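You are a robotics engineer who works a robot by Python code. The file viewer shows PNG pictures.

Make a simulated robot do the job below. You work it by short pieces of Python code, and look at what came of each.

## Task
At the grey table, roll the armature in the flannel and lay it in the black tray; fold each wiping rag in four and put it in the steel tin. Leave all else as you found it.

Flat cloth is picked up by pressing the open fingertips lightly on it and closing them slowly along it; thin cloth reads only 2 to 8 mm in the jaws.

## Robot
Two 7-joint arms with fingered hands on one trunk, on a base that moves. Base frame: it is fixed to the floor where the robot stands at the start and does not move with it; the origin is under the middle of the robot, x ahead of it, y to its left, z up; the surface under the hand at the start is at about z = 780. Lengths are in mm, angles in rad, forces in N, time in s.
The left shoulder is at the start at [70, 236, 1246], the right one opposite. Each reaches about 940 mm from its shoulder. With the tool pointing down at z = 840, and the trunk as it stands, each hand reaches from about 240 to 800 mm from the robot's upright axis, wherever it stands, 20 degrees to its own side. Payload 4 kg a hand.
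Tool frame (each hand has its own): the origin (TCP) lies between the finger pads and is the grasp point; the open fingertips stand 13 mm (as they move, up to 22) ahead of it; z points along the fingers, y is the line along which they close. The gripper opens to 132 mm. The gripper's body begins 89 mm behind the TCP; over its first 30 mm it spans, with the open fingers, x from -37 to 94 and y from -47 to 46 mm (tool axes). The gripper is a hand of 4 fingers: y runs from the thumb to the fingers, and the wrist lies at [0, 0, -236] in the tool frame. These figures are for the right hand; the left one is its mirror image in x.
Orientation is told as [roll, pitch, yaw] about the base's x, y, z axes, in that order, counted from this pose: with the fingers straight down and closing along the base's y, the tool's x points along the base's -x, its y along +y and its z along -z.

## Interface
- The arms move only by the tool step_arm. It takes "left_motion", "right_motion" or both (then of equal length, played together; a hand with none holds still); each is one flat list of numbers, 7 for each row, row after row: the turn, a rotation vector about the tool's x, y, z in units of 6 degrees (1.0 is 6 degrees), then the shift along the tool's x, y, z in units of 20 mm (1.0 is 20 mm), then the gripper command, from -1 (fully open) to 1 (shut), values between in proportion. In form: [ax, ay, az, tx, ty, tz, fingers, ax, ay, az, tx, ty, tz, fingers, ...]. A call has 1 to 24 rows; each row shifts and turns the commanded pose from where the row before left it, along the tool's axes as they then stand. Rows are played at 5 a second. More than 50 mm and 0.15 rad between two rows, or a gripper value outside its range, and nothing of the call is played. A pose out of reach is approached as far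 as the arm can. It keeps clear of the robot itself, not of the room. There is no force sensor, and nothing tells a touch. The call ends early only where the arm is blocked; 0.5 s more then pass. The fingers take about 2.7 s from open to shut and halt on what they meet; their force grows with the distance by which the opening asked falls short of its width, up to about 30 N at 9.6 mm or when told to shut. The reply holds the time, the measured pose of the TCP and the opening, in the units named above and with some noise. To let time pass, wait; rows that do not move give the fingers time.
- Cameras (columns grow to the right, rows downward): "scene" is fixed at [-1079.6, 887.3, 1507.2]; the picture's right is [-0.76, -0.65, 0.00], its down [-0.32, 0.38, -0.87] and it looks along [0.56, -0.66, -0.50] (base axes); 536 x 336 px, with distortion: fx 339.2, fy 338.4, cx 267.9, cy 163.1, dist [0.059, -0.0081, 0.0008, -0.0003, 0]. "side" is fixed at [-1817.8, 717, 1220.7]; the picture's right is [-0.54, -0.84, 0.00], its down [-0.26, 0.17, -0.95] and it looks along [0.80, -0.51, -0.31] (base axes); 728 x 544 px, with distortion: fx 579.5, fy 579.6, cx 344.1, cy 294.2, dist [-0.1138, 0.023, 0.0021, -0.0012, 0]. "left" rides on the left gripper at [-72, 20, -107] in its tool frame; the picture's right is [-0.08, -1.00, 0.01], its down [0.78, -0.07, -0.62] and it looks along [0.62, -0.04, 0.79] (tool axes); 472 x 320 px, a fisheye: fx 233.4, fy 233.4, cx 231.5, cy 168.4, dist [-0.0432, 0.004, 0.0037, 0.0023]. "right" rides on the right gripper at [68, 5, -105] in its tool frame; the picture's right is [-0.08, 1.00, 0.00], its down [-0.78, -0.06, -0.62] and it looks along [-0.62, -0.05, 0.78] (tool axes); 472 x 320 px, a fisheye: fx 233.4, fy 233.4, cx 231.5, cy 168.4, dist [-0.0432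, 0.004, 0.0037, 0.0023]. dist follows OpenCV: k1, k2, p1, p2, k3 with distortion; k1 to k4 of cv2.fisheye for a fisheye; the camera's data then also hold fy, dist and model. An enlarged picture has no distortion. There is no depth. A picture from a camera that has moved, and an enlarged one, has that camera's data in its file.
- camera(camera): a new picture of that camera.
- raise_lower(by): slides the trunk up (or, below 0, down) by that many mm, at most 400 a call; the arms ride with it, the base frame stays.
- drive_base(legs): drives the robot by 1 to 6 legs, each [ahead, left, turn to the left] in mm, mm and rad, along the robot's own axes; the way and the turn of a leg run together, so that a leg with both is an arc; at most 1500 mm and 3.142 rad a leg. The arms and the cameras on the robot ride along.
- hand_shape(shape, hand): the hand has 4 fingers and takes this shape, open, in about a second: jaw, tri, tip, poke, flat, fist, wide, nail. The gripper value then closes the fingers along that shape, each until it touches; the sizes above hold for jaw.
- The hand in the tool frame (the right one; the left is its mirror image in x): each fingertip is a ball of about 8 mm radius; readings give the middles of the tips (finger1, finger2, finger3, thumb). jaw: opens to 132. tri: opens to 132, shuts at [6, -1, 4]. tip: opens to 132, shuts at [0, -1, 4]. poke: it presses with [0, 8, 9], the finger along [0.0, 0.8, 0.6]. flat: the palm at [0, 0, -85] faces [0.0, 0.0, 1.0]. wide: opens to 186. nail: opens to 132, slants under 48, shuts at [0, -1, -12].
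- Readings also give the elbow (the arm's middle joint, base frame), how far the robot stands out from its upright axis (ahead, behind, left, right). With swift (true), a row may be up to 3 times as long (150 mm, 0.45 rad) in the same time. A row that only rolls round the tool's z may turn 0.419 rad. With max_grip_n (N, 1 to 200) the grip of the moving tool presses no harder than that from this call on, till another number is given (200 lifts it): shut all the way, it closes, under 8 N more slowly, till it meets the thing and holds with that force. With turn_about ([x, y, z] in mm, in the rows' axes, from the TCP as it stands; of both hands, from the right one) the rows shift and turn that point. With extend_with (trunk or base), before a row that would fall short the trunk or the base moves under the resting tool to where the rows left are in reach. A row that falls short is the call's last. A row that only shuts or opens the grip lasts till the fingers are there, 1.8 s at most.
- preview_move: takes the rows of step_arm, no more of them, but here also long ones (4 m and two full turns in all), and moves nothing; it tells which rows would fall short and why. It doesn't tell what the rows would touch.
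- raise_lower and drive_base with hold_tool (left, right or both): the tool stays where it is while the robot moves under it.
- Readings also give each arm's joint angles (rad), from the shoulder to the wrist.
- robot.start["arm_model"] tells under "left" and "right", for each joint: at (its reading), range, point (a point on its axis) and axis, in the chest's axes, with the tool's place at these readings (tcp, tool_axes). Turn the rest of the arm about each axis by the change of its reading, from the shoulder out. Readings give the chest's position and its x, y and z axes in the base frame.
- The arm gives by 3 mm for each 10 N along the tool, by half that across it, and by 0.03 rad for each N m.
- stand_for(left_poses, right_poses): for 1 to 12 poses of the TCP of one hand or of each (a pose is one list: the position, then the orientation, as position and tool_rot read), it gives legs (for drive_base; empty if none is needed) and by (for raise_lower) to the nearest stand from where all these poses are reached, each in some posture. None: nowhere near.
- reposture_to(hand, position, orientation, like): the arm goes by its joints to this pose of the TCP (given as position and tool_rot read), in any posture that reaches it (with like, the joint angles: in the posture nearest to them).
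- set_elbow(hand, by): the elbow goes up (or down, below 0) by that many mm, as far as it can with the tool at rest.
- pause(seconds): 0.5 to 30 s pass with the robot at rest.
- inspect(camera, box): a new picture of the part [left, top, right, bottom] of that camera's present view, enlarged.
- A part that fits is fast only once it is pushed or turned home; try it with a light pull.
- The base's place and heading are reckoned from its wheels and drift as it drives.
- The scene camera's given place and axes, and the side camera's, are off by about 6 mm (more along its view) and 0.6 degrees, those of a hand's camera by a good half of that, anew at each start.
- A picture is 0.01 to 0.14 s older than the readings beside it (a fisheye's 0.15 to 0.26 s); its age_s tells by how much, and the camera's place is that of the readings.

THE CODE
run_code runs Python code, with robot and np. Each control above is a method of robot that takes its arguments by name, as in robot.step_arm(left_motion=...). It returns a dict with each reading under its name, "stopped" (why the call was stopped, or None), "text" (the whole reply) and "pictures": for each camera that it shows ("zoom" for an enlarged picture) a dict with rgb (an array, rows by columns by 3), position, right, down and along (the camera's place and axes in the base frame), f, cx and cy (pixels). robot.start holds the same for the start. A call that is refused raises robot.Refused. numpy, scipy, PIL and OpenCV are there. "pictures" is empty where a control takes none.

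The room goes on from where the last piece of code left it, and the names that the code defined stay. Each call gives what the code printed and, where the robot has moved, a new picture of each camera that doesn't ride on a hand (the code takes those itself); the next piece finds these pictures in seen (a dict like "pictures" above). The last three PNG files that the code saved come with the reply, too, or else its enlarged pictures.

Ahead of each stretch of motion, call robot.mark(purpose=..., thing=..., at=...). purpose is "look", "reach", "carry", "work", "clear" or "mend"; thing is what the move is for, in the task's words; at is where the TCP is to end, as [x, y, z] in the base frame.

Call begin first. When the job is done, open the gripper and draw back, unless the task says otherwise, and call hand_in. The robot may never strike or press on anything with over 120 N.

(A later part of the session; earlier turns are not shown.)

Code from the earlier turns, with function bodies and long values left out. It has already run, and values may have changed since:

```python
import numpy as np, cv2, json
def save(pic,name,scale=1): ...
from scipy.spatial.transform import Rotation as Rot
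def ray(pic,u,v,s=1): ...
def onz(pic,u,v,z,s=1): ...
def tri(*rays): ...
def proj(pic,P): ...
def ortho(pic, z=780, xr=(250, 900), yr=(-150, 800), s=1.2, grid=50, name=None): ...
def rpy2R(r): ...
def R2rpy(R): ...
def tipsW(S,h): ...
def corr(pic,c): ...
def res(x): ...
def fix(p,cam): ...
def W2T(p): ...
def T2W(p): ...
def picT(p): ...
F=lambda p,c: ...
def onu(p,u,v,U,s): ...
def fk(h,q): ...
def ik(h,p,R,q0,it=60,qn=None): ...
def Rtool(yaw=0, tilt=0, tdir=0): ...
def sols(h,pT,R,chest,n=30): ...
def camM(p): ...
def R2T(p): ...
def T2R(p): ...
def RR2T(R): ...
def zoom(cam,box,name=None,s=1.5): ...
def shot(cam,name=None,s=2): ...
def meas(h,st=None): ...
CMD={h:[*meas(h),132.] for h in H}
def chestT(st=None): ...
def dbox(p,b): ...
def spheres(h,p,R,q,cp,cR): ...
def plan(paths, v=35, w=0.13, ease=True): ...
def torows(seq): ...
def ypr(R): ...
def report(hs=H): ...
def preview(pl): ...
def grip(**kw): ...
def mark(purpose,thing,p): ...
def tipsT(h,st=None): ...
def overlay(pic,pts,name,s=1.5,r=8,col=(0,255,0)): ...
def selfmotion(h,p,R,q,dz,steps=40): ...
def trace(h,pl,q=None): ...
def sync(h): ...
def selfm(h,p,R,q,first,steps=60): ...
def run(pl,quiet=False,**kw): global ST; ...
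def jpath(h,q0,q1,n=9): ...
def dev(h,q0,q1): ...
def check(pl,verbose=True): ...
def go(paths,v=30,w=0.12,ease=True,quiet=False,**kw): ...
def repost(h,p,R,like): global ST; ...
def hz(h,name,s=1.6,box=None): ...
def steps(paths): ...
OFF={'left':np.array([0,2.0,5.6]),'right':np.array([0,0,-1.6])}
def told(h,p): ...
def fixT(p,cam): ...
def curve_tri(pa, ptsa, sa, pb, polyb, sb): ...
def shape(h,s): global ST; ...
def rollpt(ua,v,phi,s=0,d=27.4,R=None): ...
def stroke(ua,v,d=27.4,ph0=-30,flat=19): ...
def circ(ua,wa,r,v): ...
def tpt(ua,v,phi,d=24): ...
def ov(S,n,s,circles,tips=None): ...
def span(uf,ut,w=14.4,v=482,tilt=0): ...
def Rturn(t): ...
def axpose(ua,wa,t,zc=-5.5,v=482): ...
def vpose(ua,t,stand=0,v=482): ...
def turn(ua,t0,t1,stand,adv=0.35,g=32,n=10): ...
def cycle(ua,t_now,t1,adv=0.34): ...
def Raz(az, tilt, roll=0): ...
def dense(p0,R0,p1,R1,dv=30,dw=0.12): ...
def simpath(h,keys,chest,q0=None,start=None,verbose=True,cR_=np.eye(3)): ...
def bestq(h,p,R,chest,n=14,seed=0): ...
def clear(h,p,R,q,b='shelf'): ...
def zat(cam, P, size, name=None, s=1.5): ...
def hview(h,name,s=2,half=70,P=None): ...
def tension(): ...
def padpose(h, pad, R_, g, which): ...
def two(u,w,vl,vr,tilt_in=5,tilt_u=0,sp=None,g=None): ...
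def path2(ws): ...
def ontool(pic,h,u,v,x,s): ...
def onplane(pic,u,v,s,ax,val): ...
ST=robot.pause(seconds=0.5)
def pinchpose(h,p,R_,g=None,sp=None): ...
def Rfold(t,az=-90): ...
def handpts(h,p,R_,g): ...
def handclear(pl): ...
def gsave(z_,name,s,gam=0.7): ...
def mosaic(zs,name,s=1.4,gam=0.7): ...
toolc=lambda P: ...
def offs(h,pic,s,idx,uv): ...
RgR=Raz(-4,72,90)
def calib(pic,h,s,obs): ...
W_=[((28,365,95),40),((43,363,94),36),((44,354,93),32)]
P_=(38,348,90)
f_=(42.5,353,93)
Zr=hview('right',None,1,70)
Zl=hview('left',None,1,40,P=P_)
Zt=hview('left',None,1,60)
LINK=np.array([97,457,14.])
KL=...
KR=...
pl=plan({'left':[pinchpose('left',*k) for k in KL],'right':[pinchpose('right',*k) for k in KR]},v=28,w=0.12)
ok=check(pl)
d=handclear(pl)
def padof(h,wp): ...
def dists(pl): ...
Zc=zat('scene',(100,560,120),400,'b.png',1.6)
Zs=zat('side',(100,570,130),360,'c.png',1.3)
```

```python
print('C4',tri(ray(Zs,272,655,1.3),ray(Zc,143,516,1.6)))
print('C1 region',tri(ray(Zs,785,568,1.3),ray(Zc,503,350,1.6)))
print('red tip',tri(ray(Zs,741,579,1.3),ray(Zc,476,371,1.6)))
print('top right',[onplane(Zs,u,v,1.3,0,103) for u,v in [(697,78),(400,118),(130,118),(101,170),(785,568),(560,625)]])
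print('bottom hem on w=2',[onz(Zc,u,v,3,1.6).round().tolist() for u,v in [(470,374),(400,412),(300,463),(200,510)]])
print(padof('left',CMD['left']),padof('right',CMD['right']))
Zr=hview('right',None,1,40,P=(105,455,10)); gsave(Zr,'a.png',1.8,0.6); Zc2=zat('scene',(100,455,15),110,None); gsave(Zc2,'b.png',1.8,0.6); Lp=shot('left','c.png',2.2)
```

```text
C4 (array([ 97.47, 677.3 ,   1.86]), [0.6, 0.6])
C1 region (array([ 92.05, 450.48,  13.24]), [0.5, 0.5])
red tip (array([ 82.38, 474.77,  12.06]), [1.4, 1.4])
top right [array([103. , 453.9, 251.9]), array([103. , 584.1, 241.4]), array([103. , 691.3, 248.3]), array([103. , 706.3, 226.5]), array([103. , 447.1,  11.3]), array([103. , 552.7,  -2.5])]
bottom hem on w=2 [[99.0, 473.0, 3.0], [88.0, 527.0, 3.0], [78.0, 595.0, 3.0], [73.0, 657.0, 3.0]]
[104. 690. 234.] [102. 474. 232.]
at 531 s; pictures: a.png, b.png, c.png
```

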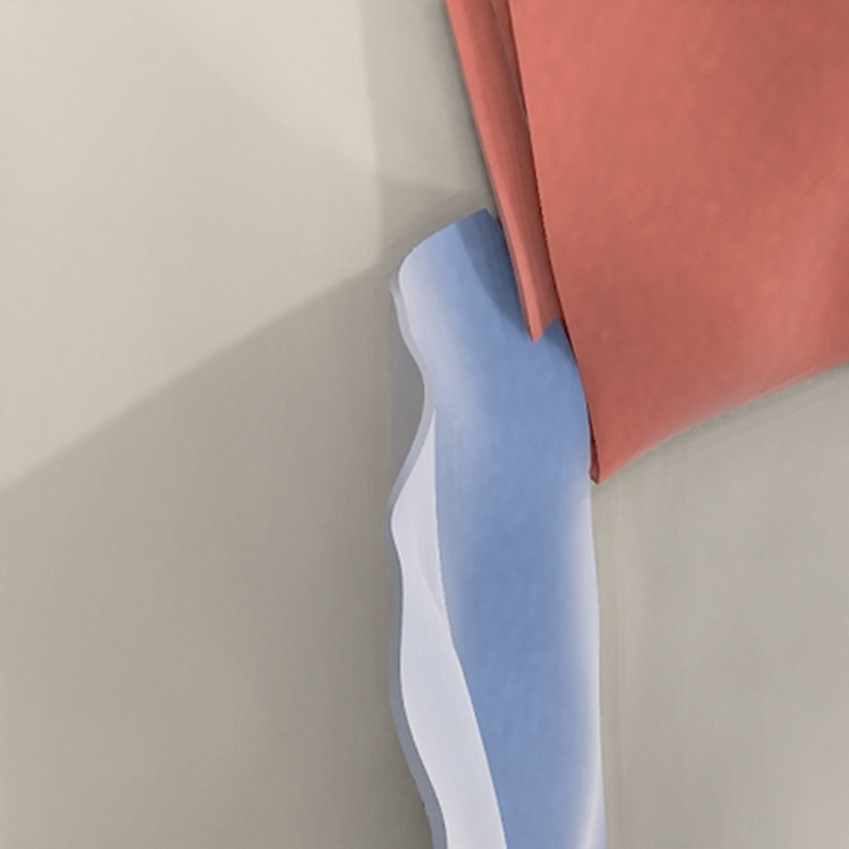

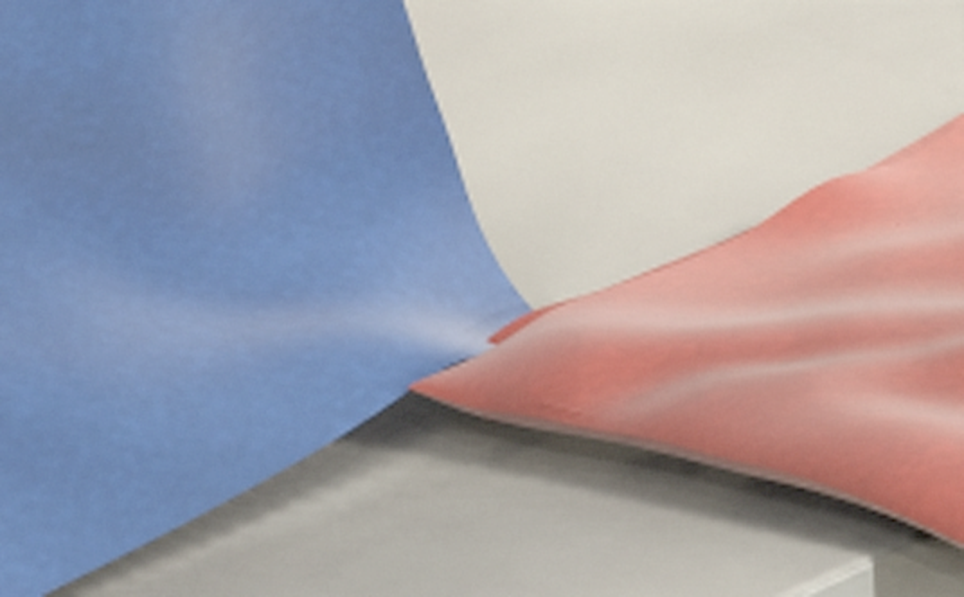

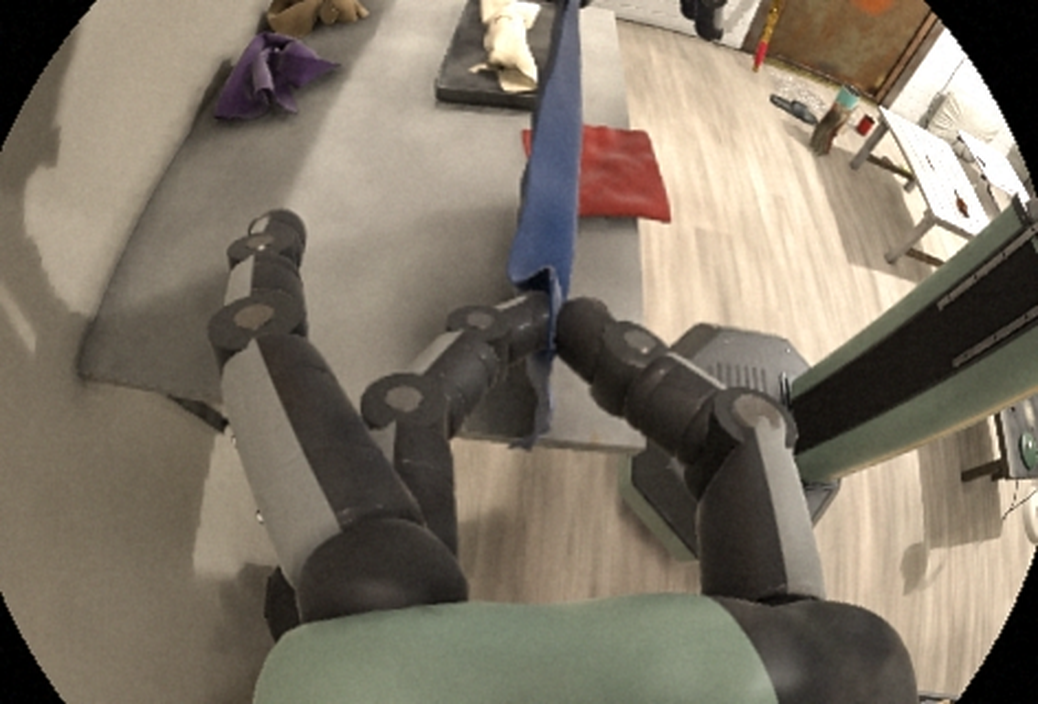

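```python
def twoB(u,w,vl,vr,tu=0,du=0,dw=0,wr=None,sp=None):
    RL_=Raz(-88,60,-270-tu)   # tu<0: the held edge leans away from the robot
    R_=two(u,w,vl,vr,6,tu)['right']
    if wr is not None: R_=two(u,wr,vl,vr,6,tu)['right']
    return {'left':pinchpose('left',(u+du,vl,w+dw),RL_,None,sp),'right':R_[:3]+(sp,)}
print('check sense', twoB(0,0,0,0,-15)['left'][1][:,0].round(2), twoB(0,0,0,0,-15)['right'][1][:,2].round(2))
ws=[twoB(114,233,689,471,0,du=24,dw=5),twoB(84,226,686,468,3,du=16,dw=3),twoB(40,185,684,466,8,du=8,dw=1),twoB(-18,138,683,465,10,du=4),twoB(-62,120,683,465,10)]
pl=plan(path2(ws),v=24,w=0.1); ok=check(pl); d=handclear(pl); print(dists(pl))
```

```text
check sense [ 0.24  0.49 -0.84] [-0.26  0.1  -0.96]
left rows 13 ikerr 0.001 {} q [ 0.55  1.25 -1.25  1.7  -0.59  0.64  2.12] min margin 0.44 (J5)
right rows 13 ikerr 0.000 {} q [ 1.21  0.28 -1.74  1.95 -1.34 -0.61  0.05] min margin 0.02 (J5)
hand-hand (185, 0, (15, 5)) {}
[(216, 321, 219), (217, 323, 220), (219, 325, 220), (219, 320, 217), (219, 313, 211), (218, 304, 201), (218, 295, 188), (218, 288, 178), (218, 283, 171), (218, 280, 167), (218, 280, 168), (218, 284, 175), (218, 292, 185), (218, 296, 191)]
at 531 s; pictures: none, as the robot has not moved
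```

```python
def twoB(u,w,vl,vr,tu=0,du=0,dw=0,sp=None):
    RL_=Raz(-88,60,-270+tu)
    R_=two(u,w,vl,vr,6,tu)['right']
    return {'left':pinchpose('left',(u+du,vl,w+dw),RL_,None,sp),'right':R_[:3]+(sp,)}
print('check sense', twoB(0,0,0,0,-15)['left'][1][:,0].round(2))
ws=[twoB(116,233,692,474,0,du=24,dw=4),twoB(86,226,690,472,3,du=16,dw=3),twoB(42,185,688,470,8,du=8,dw=1),twoB(-16,138,687,469,10,du=4),twoB(-60,120,687,469,10)]
pl=plan(path2(ws),v=22,w=0.1); ok=check(pl); d=handclear(pl); assert ok
mark('work','blue wiping rag',(-60,469,120)); run(pl)
Zc=zat('scene',(40,560,50),330,'b.png',1.6); Zs=zat('side',(40,570,60),300,'c.png',1.3); Lp=shot('left','a.png',2.2); Rp=shot('right')
```

```text
check sense [-0.28  0.47 -0.84]
left rows 14 ikerr 0.001 {} q [ 0.62  1.26 -1.33  1.69 -0.56  0.66  1.78] min margin 0.43 (J5)
right rows 14 ikerr 0.000 {} q [ 1.21  0.27 -1.74  1.93 -1.34 -0.6   0.05] min margin 0.03 (J5)
hand-hand (185, 0, (15, 5)) {}
left at [-60.4 692.5 127.1] err [-2.3 -0.9  0.4] rot err 0.002 grip 0.0 q [0.609, 1.269, -1.33, 1.717, -0.543, 0.651, 1.792]
right at [-60.5 467.7 121.5] err [-0.6 -1.5 -0.1] rot err 0.007 grip 0.0 q [1.395, 0.225, -1.944, 1.974, -1.164, -0.503, 0.12]
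t 534.5
at 535 s; pictures: scene, side, b.png, c.png, a.png
```

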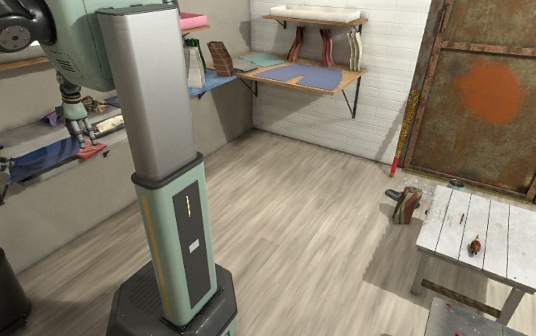

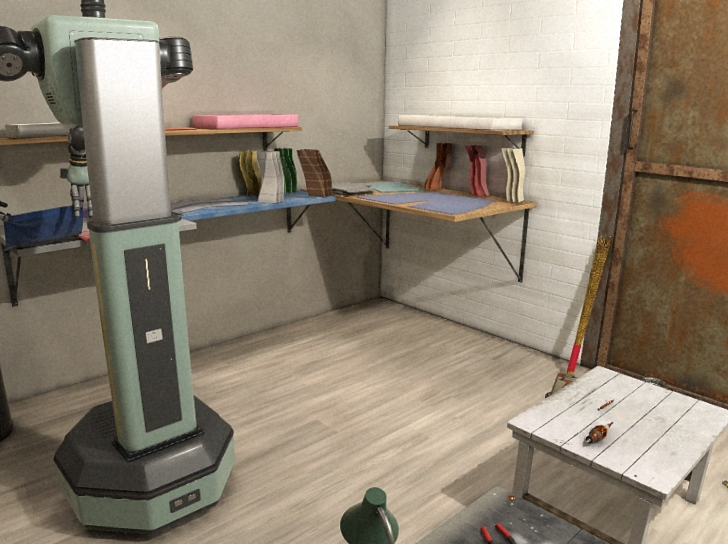

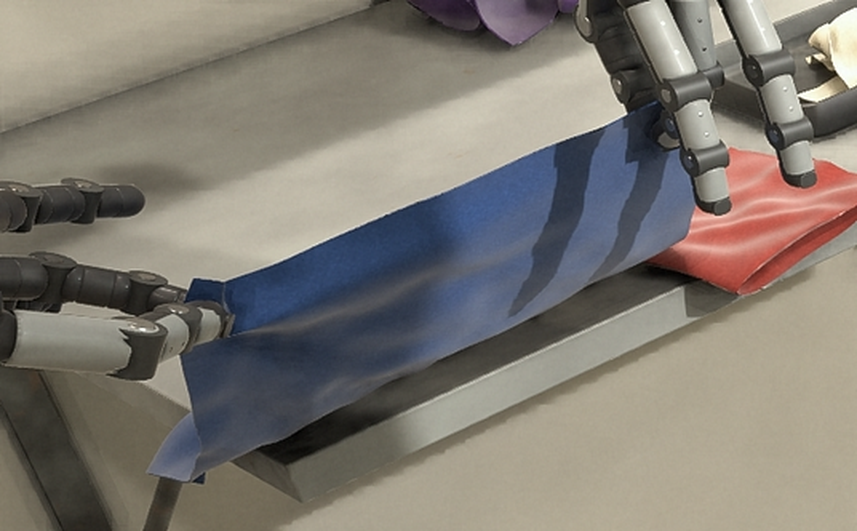

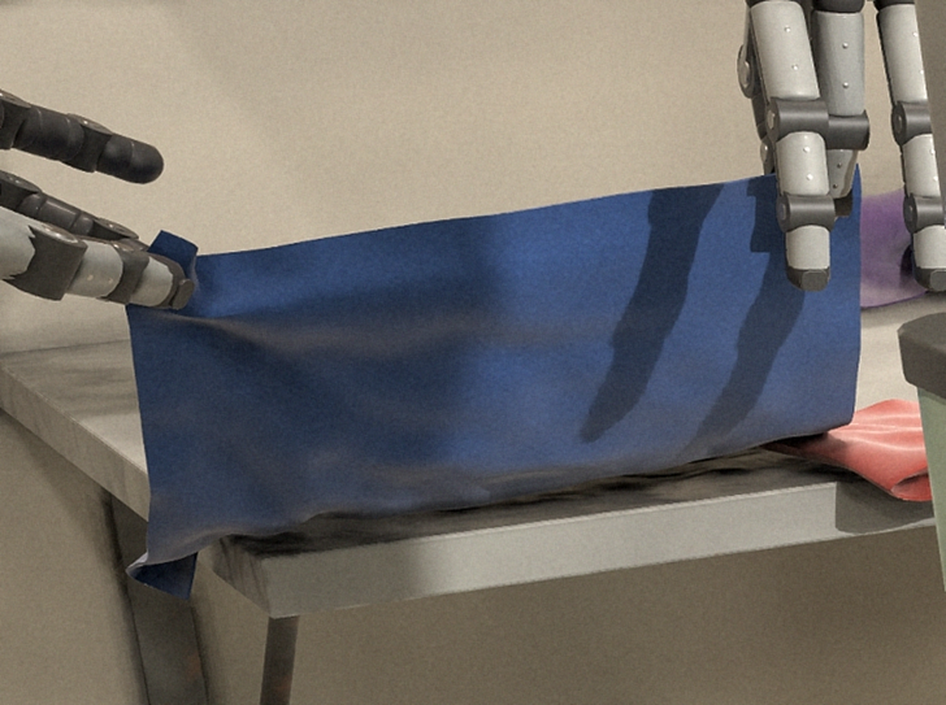

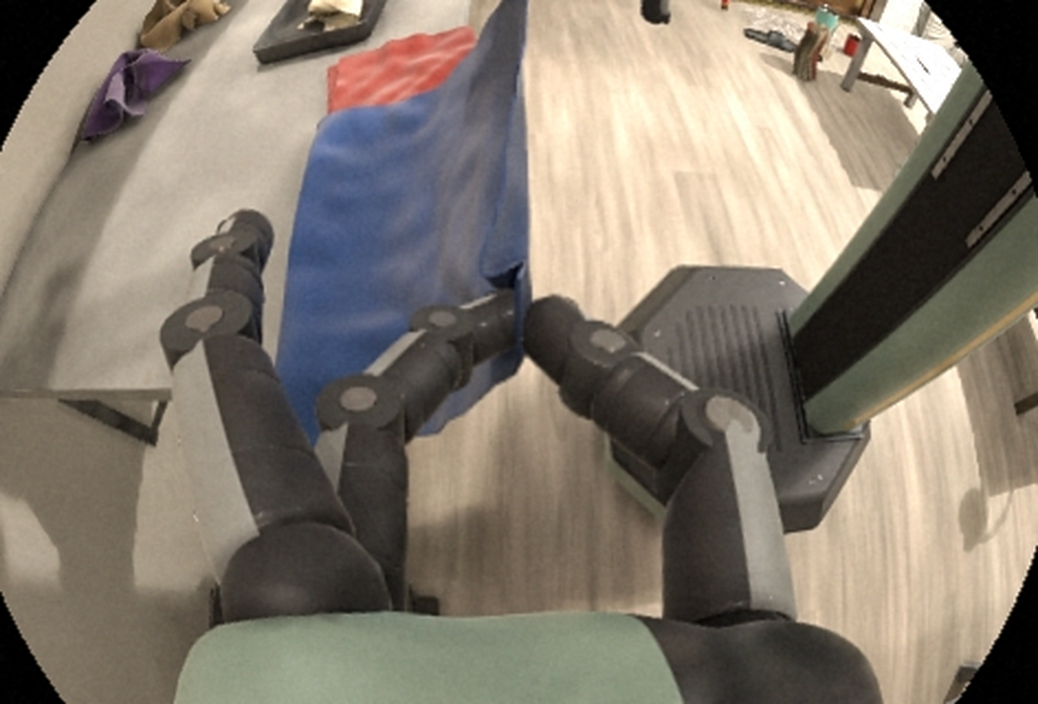

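```python
print('far hem L',[onz(Lp,u,v,w,2.2).round().tolist() for u,v,w in [(320,122,10),(303,175,2),(290,250,2),(279,350,2)]],'table front',[onz(Lp,u,v,0,2.2).round().tolist() for u,v in [(470,20)]],'left edge',[onz(Lp,u,v,0,2.2).round().tolist() for u,v in [(100,389),(165,389)]])
print('C4',tri(ray(Zs,190,597,1.3),ray(Zc,204,482,1.6)),'left bulge',tri(ray(Zs,127,570,1.3),ray(Zc,147,473,1.6)))
save(Rp,'a.png',2.2); Zr=hview('right',None,1,55,P=(80,470,10)); gsave(Zr,'b.png',1.8,0.6)
```

```text
far hem L [[97.0, 442.0, 10.0], [101.0, 492.0, 2.0], [94.0, 560.0, 2.0], [86.0, 630.0, 2.0]] table front [[-10.0, 289.0, 0.0]] left edge [[249.0, 650.0, 0.0], [175.0, 651.0, 0.0]]
C4 (array([ 61.6 , 682.06, -23.93]), [0.7, 0.7]) left bulge (array([ 72.06, 699.66, -12.27]), [0.6, 0.6])
at 535 s; pictures: a.png, b.png
```

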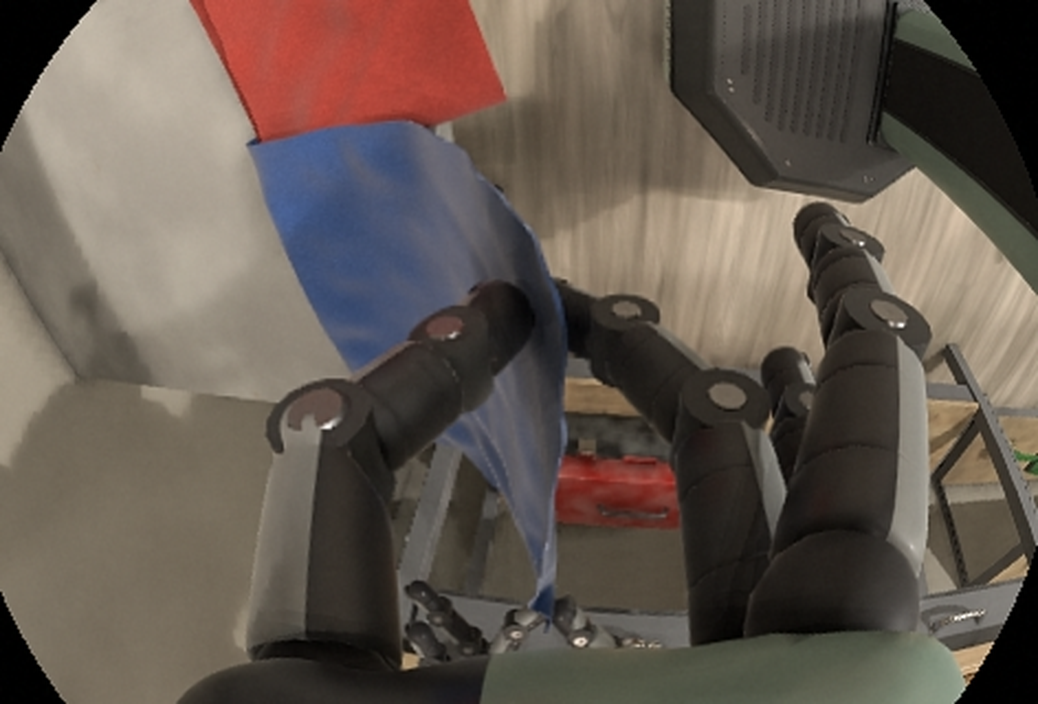

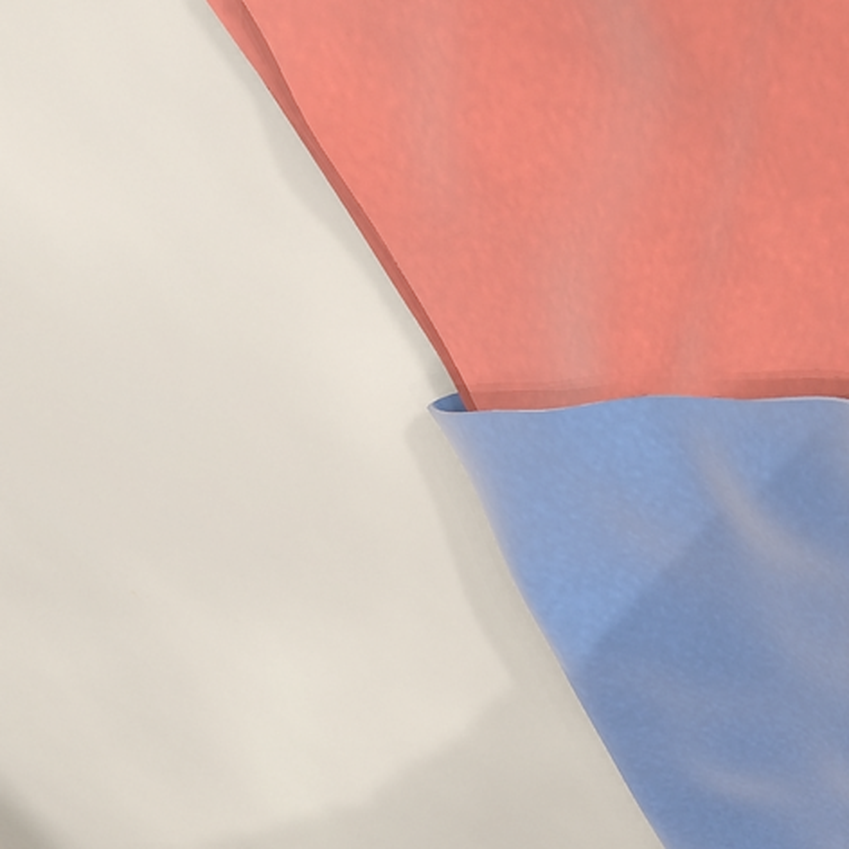

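```python
print('far edge R',[onz(Rp,u,v,w,2.2).round().tolist() for u,v,w in [(248,144,12),(270,210,4),(305,295,4),(350,370,4)]],'front',onz(Rp,452,128,0,2.2).round(),'left edge',onz(Rp,200,388,0,2.2).round(),'blue right hem',[onz(Rp,u,v,w,2.2).round().tolist() for u,v,w in [(330,127,18),(410,121,25)]],'red',[onz(Rp,u,v,w,2.2).round().tolist() for u,v,w in [(505,98,5),(195,2,5),(258,140,12)]])
Zl=zoom('left',[105,40,195,210],None); gsave(Zl,'a.png',2.2,0.6)
Zr=zoom('right',[100,55,180,180],None); gsave(Zr,'b.png',2,0.6)
Zs=zat('side',(70,680,-5),110,None); Zc=zat('scene',(70,680,-5),120,None); mosaic([Zs,Zc],'c.png',1.3,0.55)
```

```text
far edge R [[90.0, 445.0, 12.0], [96.0, 488.0, 4.0], [93.0, 547.0, 4.0], [81.0, 610.0, 4.0]] front [-14. 455.   0.] left edge [254. 648.   0.] blue right hem [[37.0, 443.0, 18.0], [-4.0, 443.0, 25.0]] red [[-40.0, 441.0, 5.0], [106.0, 361.0, 5.0], [83.0, 444.0, 12.0]]
offsets [   0  946 1642]
at 535 s; pictures: a.png, b.png, c.png
```

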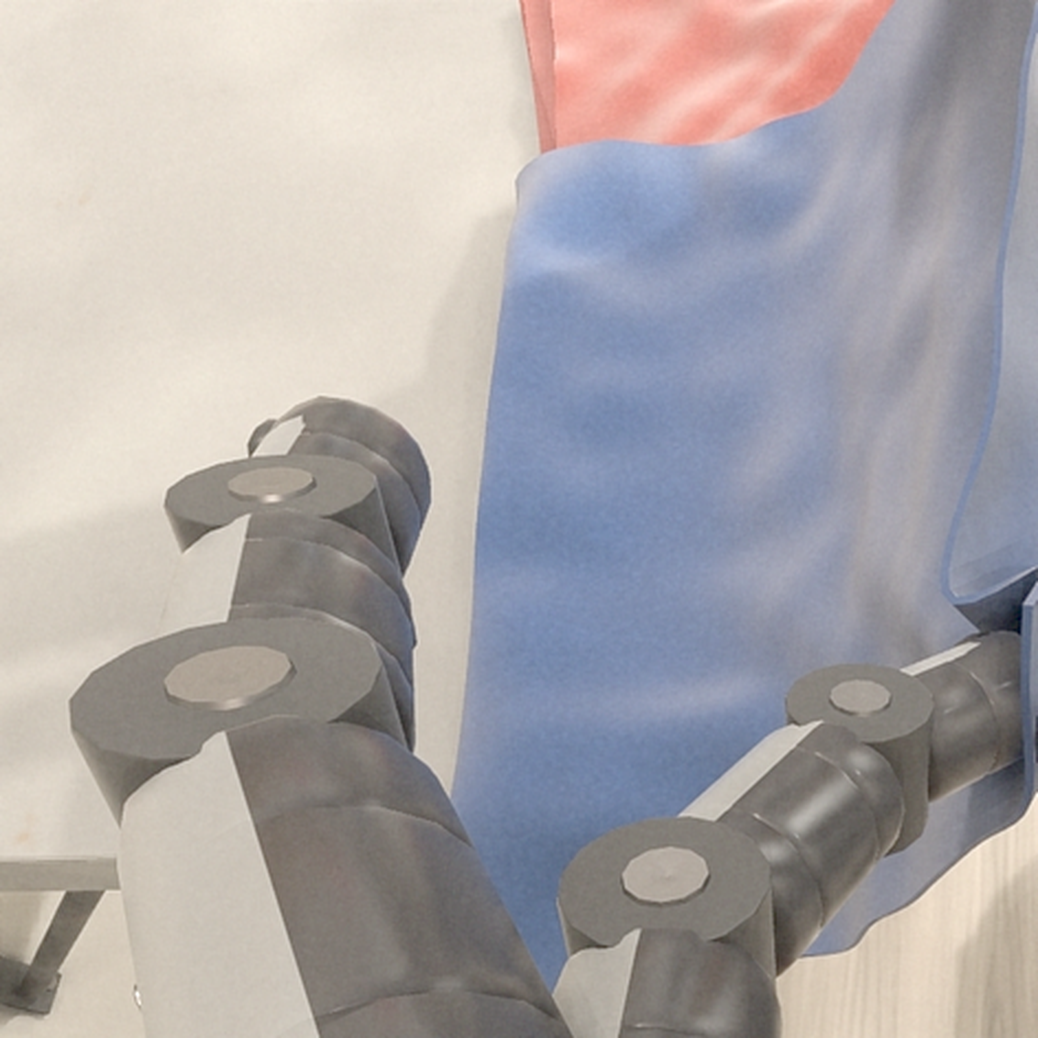

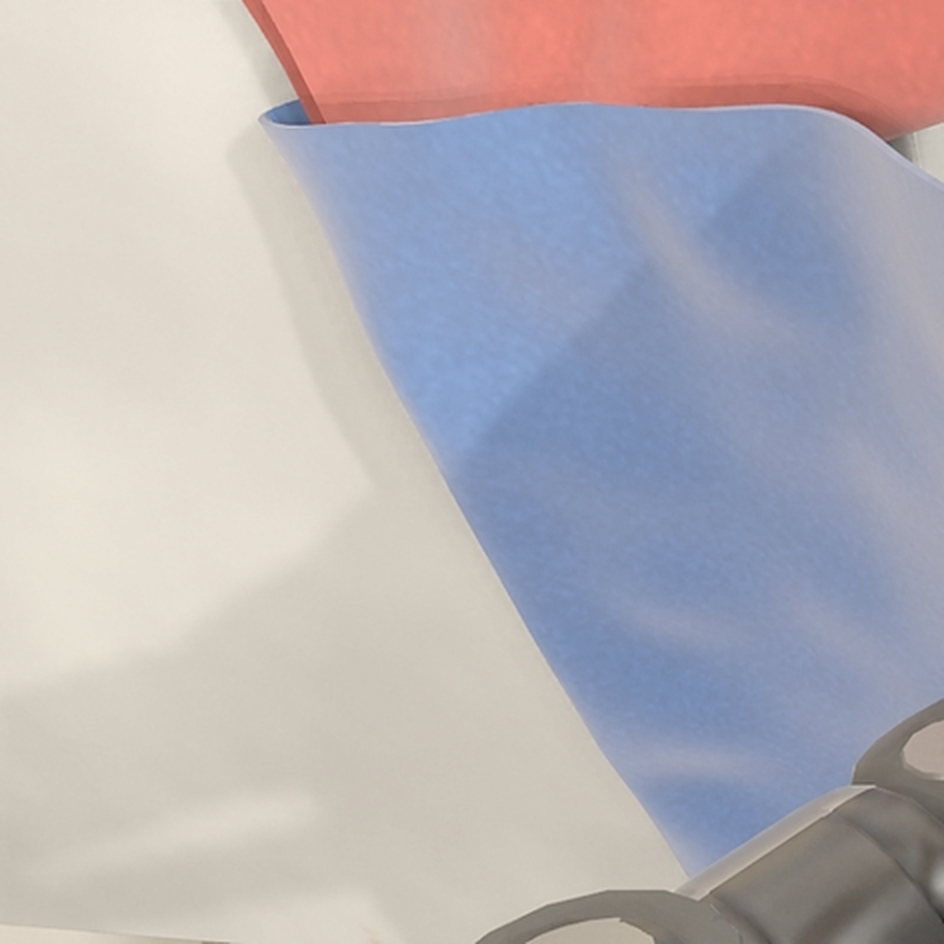

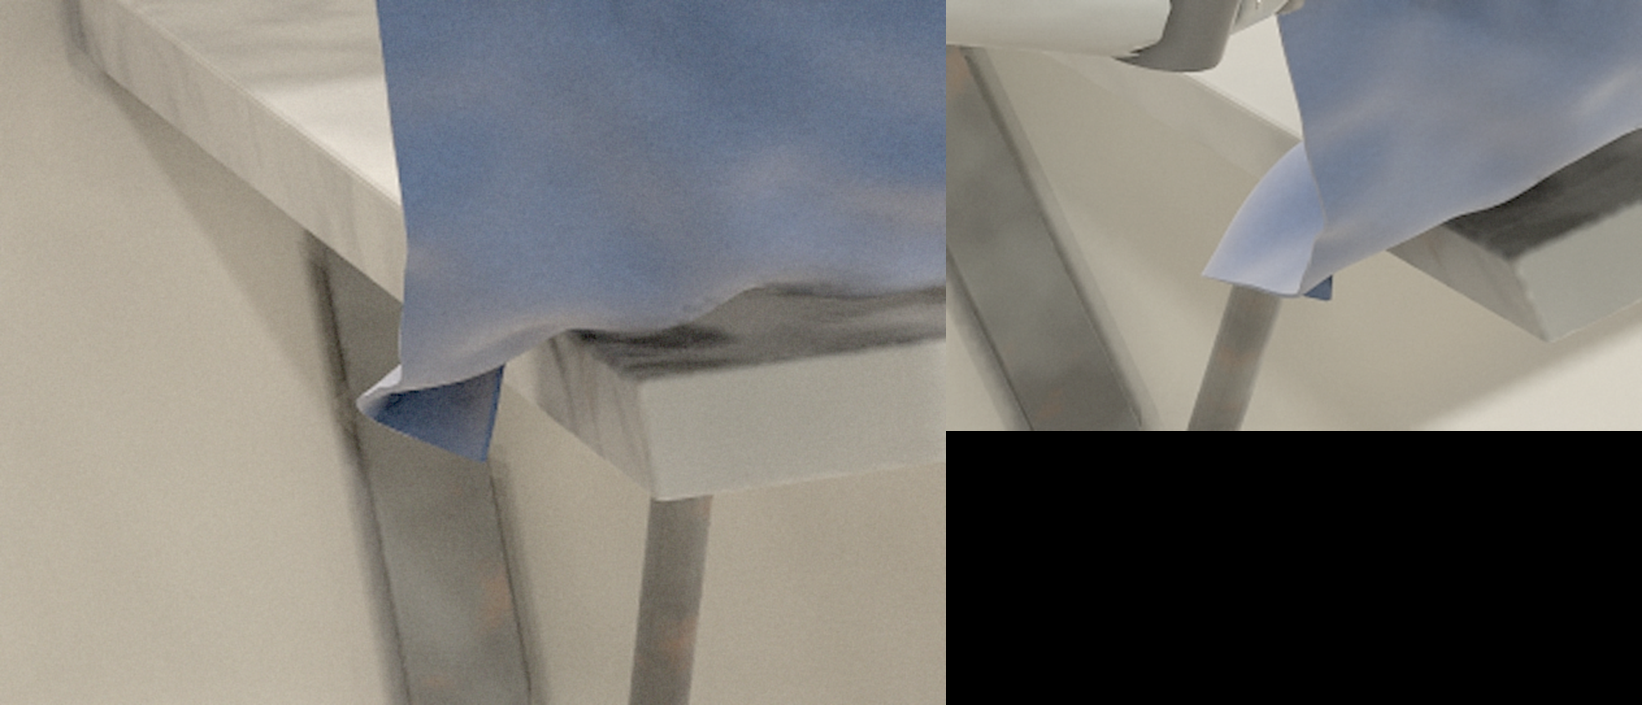

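```python
LINK=np.array([92,463,12.])
def twoB2(pl_,pr_,tu=0,yaw=0):
    Z_=Rot.from_euler('z',yaw,degrees=True).as_matrix()
    return {'left':pinchpose('left',pl_,Z_@Raz(-88,60,-270+tu)),'right':pinchpose('right',pr_,Z_@two(0,0,0,0,6,tu)['right'][1])}
ws=[twoB2((10,686,165),(0,468,160),8),twoB2((95,680,225),(66,463,216),3,-6),twoB2((170,660,262),(108,450,240),0,-14)]
pl=plan(path2(ws),v=24,w=0.1); ok=check(pl); d=handclear(pl); print(dists(pl)); assert ok
mark('mend',"blue wiping rag's tucked hem",(108,450,240)); run(pl)
Zc=zat('scene',(120,560,70),330,'b.png',1.6); Zs=zat('side',(120,570,70),300,'c.png',1.3); Rp=shot('right','a.png',2.2)
```

```text
left rows 13 ikerr 0.001 {'shelf': (42, 'palm', 13)} q [ 1.47  0.5  -2.01  0.64 -1.16  1.37  1.61] min margin 0.24 (J5)
right rows 13 ikerr 0.001 {} q [ 1.61  0.24 -1.76  1.45 -1.29  0.07 -0.1 ] min margin 0.17 (J5)
hand-hand (189, 0, (15, 5)) {('left', 'shelf'): (np.float64(22.6), 13, 7)}
[(218, 291, 187), (218, 289, 183), (218, 285, 177), (218, 283, 174), (218, 282, 174), (218, 284, 177), (219, 288, 183), (219, 293, 192), (219, 300, 200), (219, 306, 208), (219, 312, 214), (219, 318, 221), (220, 325, 227), (220, 328, 229)]
left at [170.6 663.7 268.6] err [-2.2 -2.6 -0.1] rot err 0.006 grip 0.0 q [1.47, 0.569, -1.909, 0.749, -1.169, 1.265, 1.635]
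right at [108.4 448.9 242.1] err [-0.3 -1.3  0.4] rot err 0.002 grip 0.0 q [1.665, 0.244, -1.827, 1.506, -1.236, 0.11, -0.052]
t 538.2
at 540 s; pictures: scene, side, b.png, c.png, a.png
```

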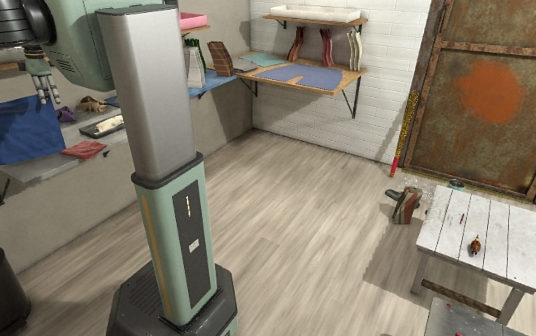

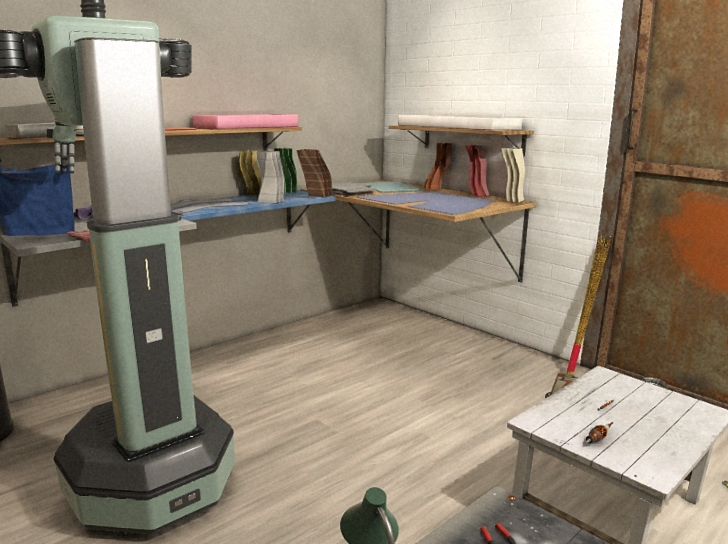

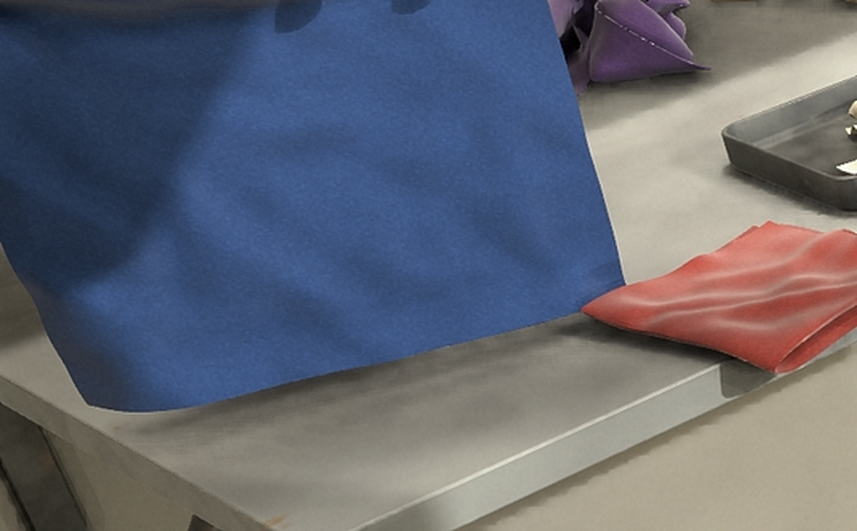

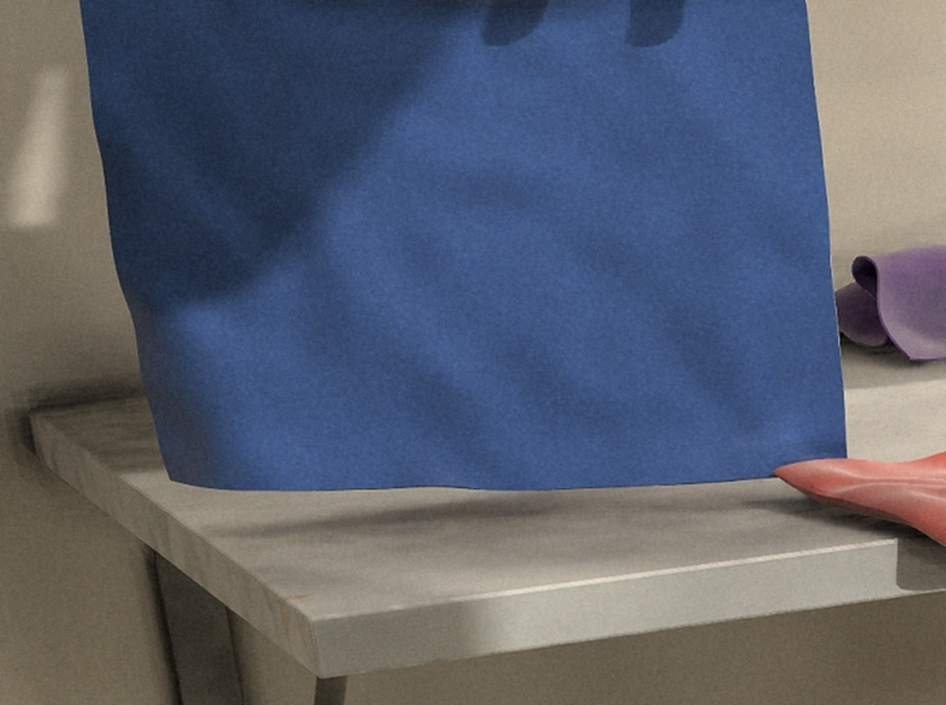

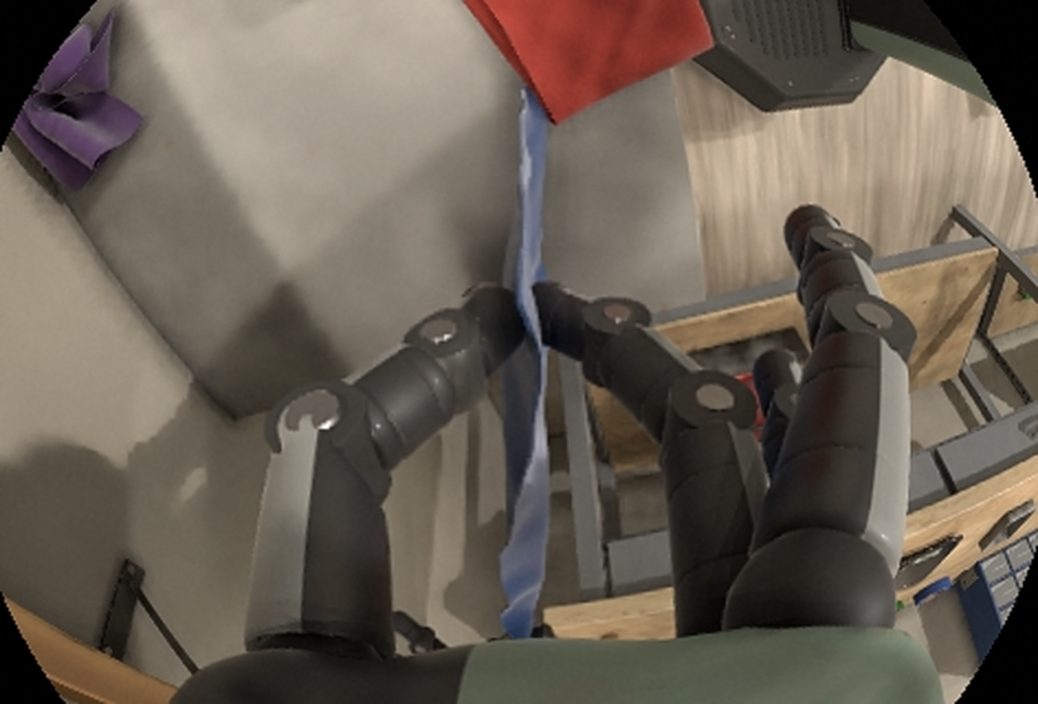

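```python
print('C4',tri(ray(Zs,170,480,1.3),ray(Zc,88,405,1.6)))
print('red tip',tri(ray(Zs,774,474,1.3),ray(Zc,581,310,1.6)))
curve_tri(Zs,[(250,490),(400,487),(520,490),(650,485),(760,477)],1.3,Zc,[(88,405),(140,413),(190,408),(290,380),(380,360),(480,335),(581,312)],1.6)
print('red', [onz(Zc,u,v,w,1.6).round().tolist() for u,v,w in [(776,373,5),(770,222,5)]])
print(offs('left',Zs,1.3,1,(0,0)) if False else '')
```

```text
C4 (array([179.3 , 672.85,  24.6 ]), [0.5, 0.5])
red tip (array([ 86.69, 476.05,  14.95]), [0.0, 0.0])
(250, 490) [144.  652.7  23.2] [0.2, 0.2]
(400, 487) [129.5 602.8  20.2] [0.3, 0.3]
(520, 490) [125.7 561.6  13.6] [0.2, 0.2]
(650, 485) [112.5 517.   11.5] [0.4, 0.4]
(760, 477) [ 90.5 480.9  13.5] [0.4, 0.4]
red [[-45.0, 451.0, 5.0], [116.0, 348.0, 5.0]]
at 540 s; pictures: none, as the robot has not moved
```

```python
ws=[twoB2((142,678,243),(92,462,230),0,-11),twoB2((84,688,230),(48,468,220),5,-7),twoB2((38,688,200),(12,469,190),8,-4),twoB2((-22,687,143),(-26,469,142),10,-1),twoB2((-68,687,119),(-58,469,120),10,0)]
pl=plan(path2(ws),v=20,w=0.1); ok=check(pl); d=handclear(pl); print(dists(pl)); assert ok
mark('work','blue wiping rag',(-58,469,120)); run(pl)
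Zc=zat('scene',(40,560,50),330,None); Lp=shot('left'); Rp=shot('right')
Zl=zoom('left',[105,40,195,210],None); gsave(Zl,'a.png',2,0.6); save(Rp,'b.png',2.2)
Zs=zat('side',(70,680,-5),110,None); Zc=zat('scene',(70,680,-5),120,None); mosaic([Zs,Zc],'c.png',1.3,0.55)
```

```text
left rows 16 ikerr 0.000 {'shelf': (42, 'palm', 0)} q [ 0.52  1.27 -1.23  1.71 -0.59  0.65  1.76] min margin 0.21 (J5)
right rows 16 ikerr 0.001 {} q [ 1.45  0.19 -2.01  1.97 -1.1  -0.47  0.15] min margin 0.23 (J5)
hand-hand (186, 16, (15, 5)) {('left', 'shelf'): (np.float64(22.6), 0, 7)}
[(220, 328, 229), (221, 326, 226), (222, 321, 220), (222, 318, 216), (223, 317, 215), (224, 315, 214), (223, 312, 212), (222, 306, 206), (221, 301, 198), (220, 296, 192), (220, 291, 186), (219, 286, 181), (218, 283, 177), (218, 284, 176), (218, 287, 178), (218, 292, 182), (218, 295, 185)]
left at [-67.6 692.2 126.1] err [-1.5 -1.3  0.4] rot err 0.006 grip 0.0 q [0.564, 1.274, -1.288, 1.726, -0.555, 0.644, 1.772]
right at [-58.3 467.7 122.2] err [-0.4 -1.5  0.6] rot err 0.004 grip 0.0 q [1.45, 0.197, -2.009, 1.977, -1.105, -0.476, 0.15]
t 543.9
offsets [   0  946 1642]
at 544 s; pictures: scene, side, a.png, b.png, c.png
```

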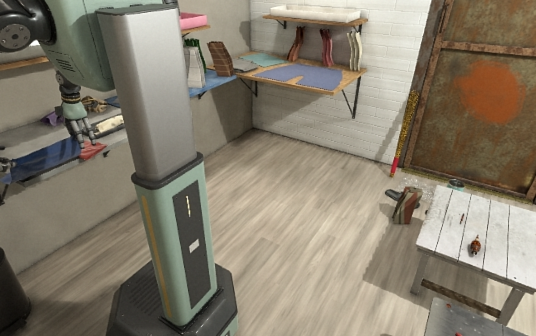

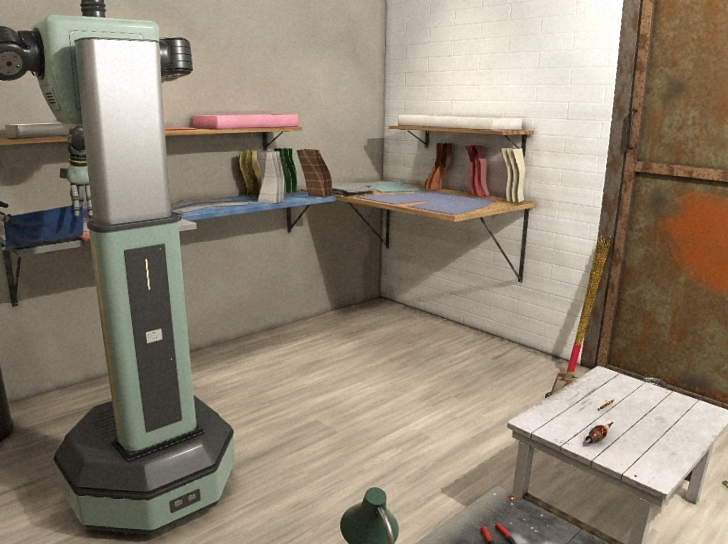

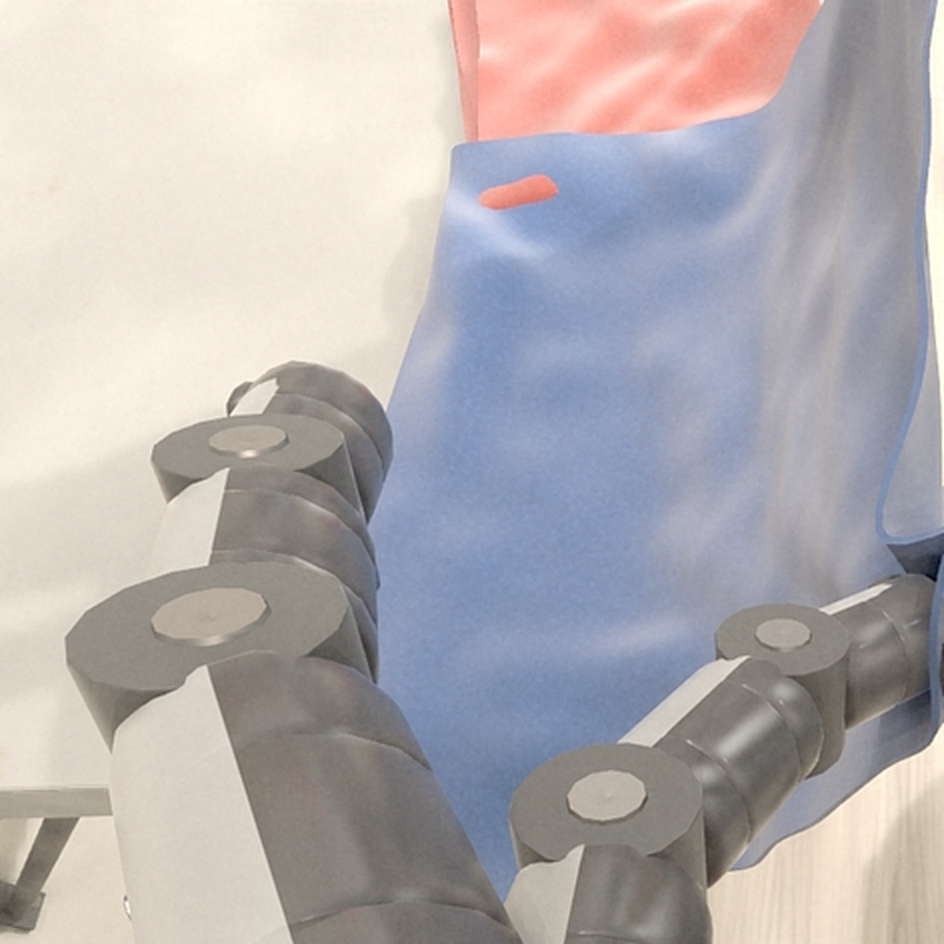

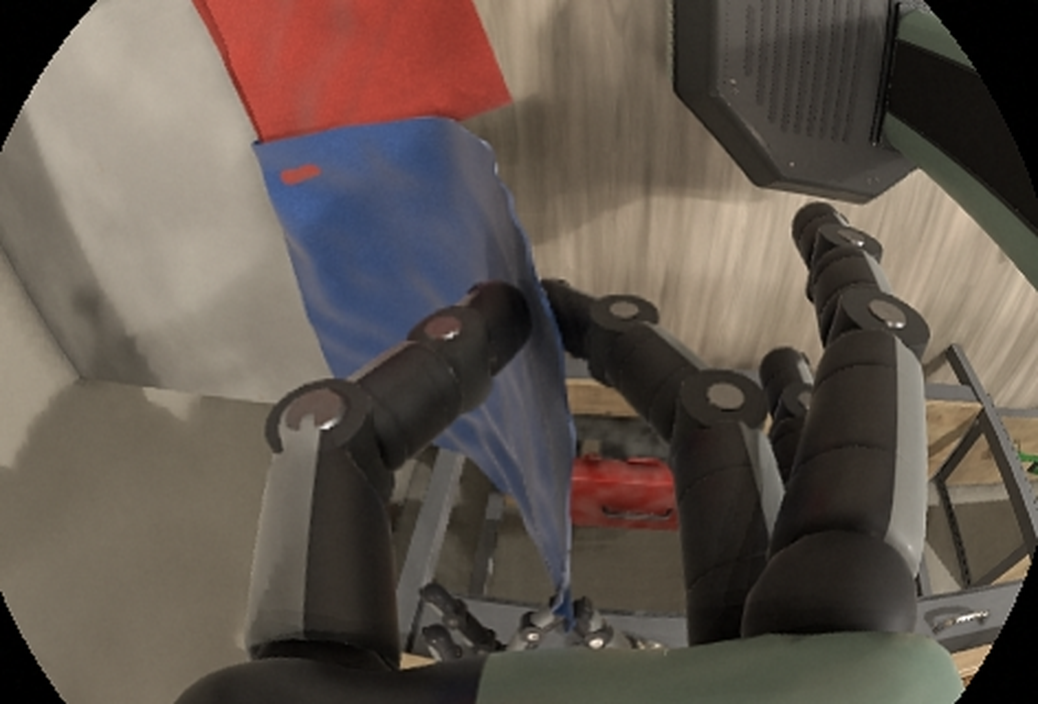

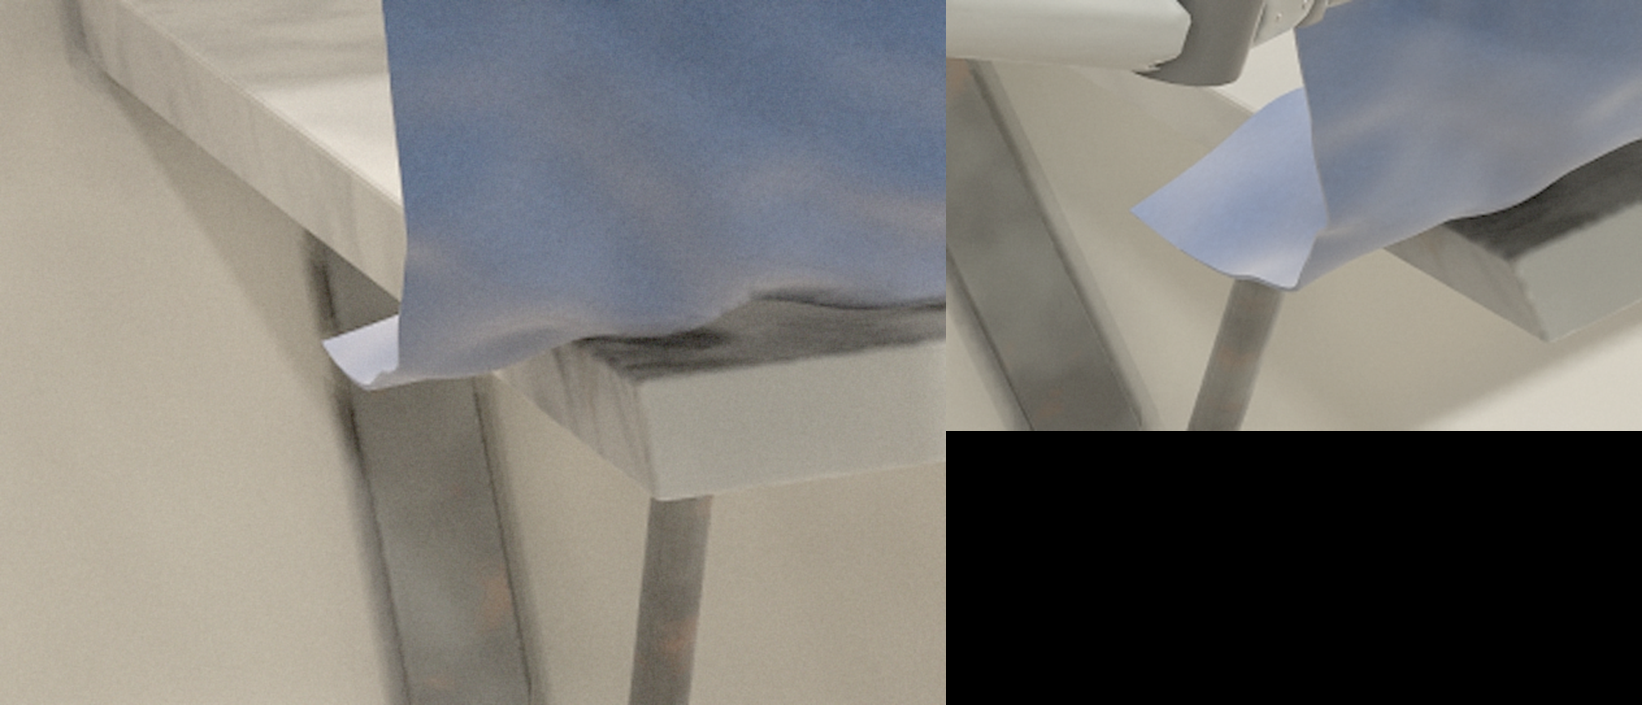

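```python
print('C4',tri(ray(Zs,323,342,1.3),ray(Zc,1131-946,210,1.3)))
print('far edge R',[onz(Rp,u,v,w,2.2).round().tolist() for u,v,w in [(253,143,12),(283,230,3),(308,315,2),(330,376,2)]],'front',onz(Rp,437,128,0,2.2).round(),'right hem',[onz(Rp,u,v,w,2.2).round().tolist() for u,v,w in [(340,125,18),(430,116,22)]])
print('C1 two cams',tri(ray(Rp,253,143,2.2),ray(Zl,453,146,2)))
Zr=hview('right',None,1,30,P=(80,455,12)); gsave(Zr,'a.png',1.6,0.6)
Z2=zat('side',(-65,690,120),120,None); overlay(Z2,tipsT('left')-OFF['left'],'b.png',1.3,9)
```

```text
C4 (array([103.8 , 698.53,  -6.5 ]), [0.4, 0.4])
far edge R [[90.0, 444.0, 12.0], [96.0, 501.0, 3.0], [102.0, 564.0, 2.0], [105.0, 618.0, 2.0]] front [ -4. 454.   0.] right hem [[34.0, 442.0, 18.0], [-9.0, 442.0, 22.0]]
C1 two cams (array([ 90.39, 443.24,  14.99]), [2.5, 2.5])
at 544 s; pictures: a.png, b.png
```

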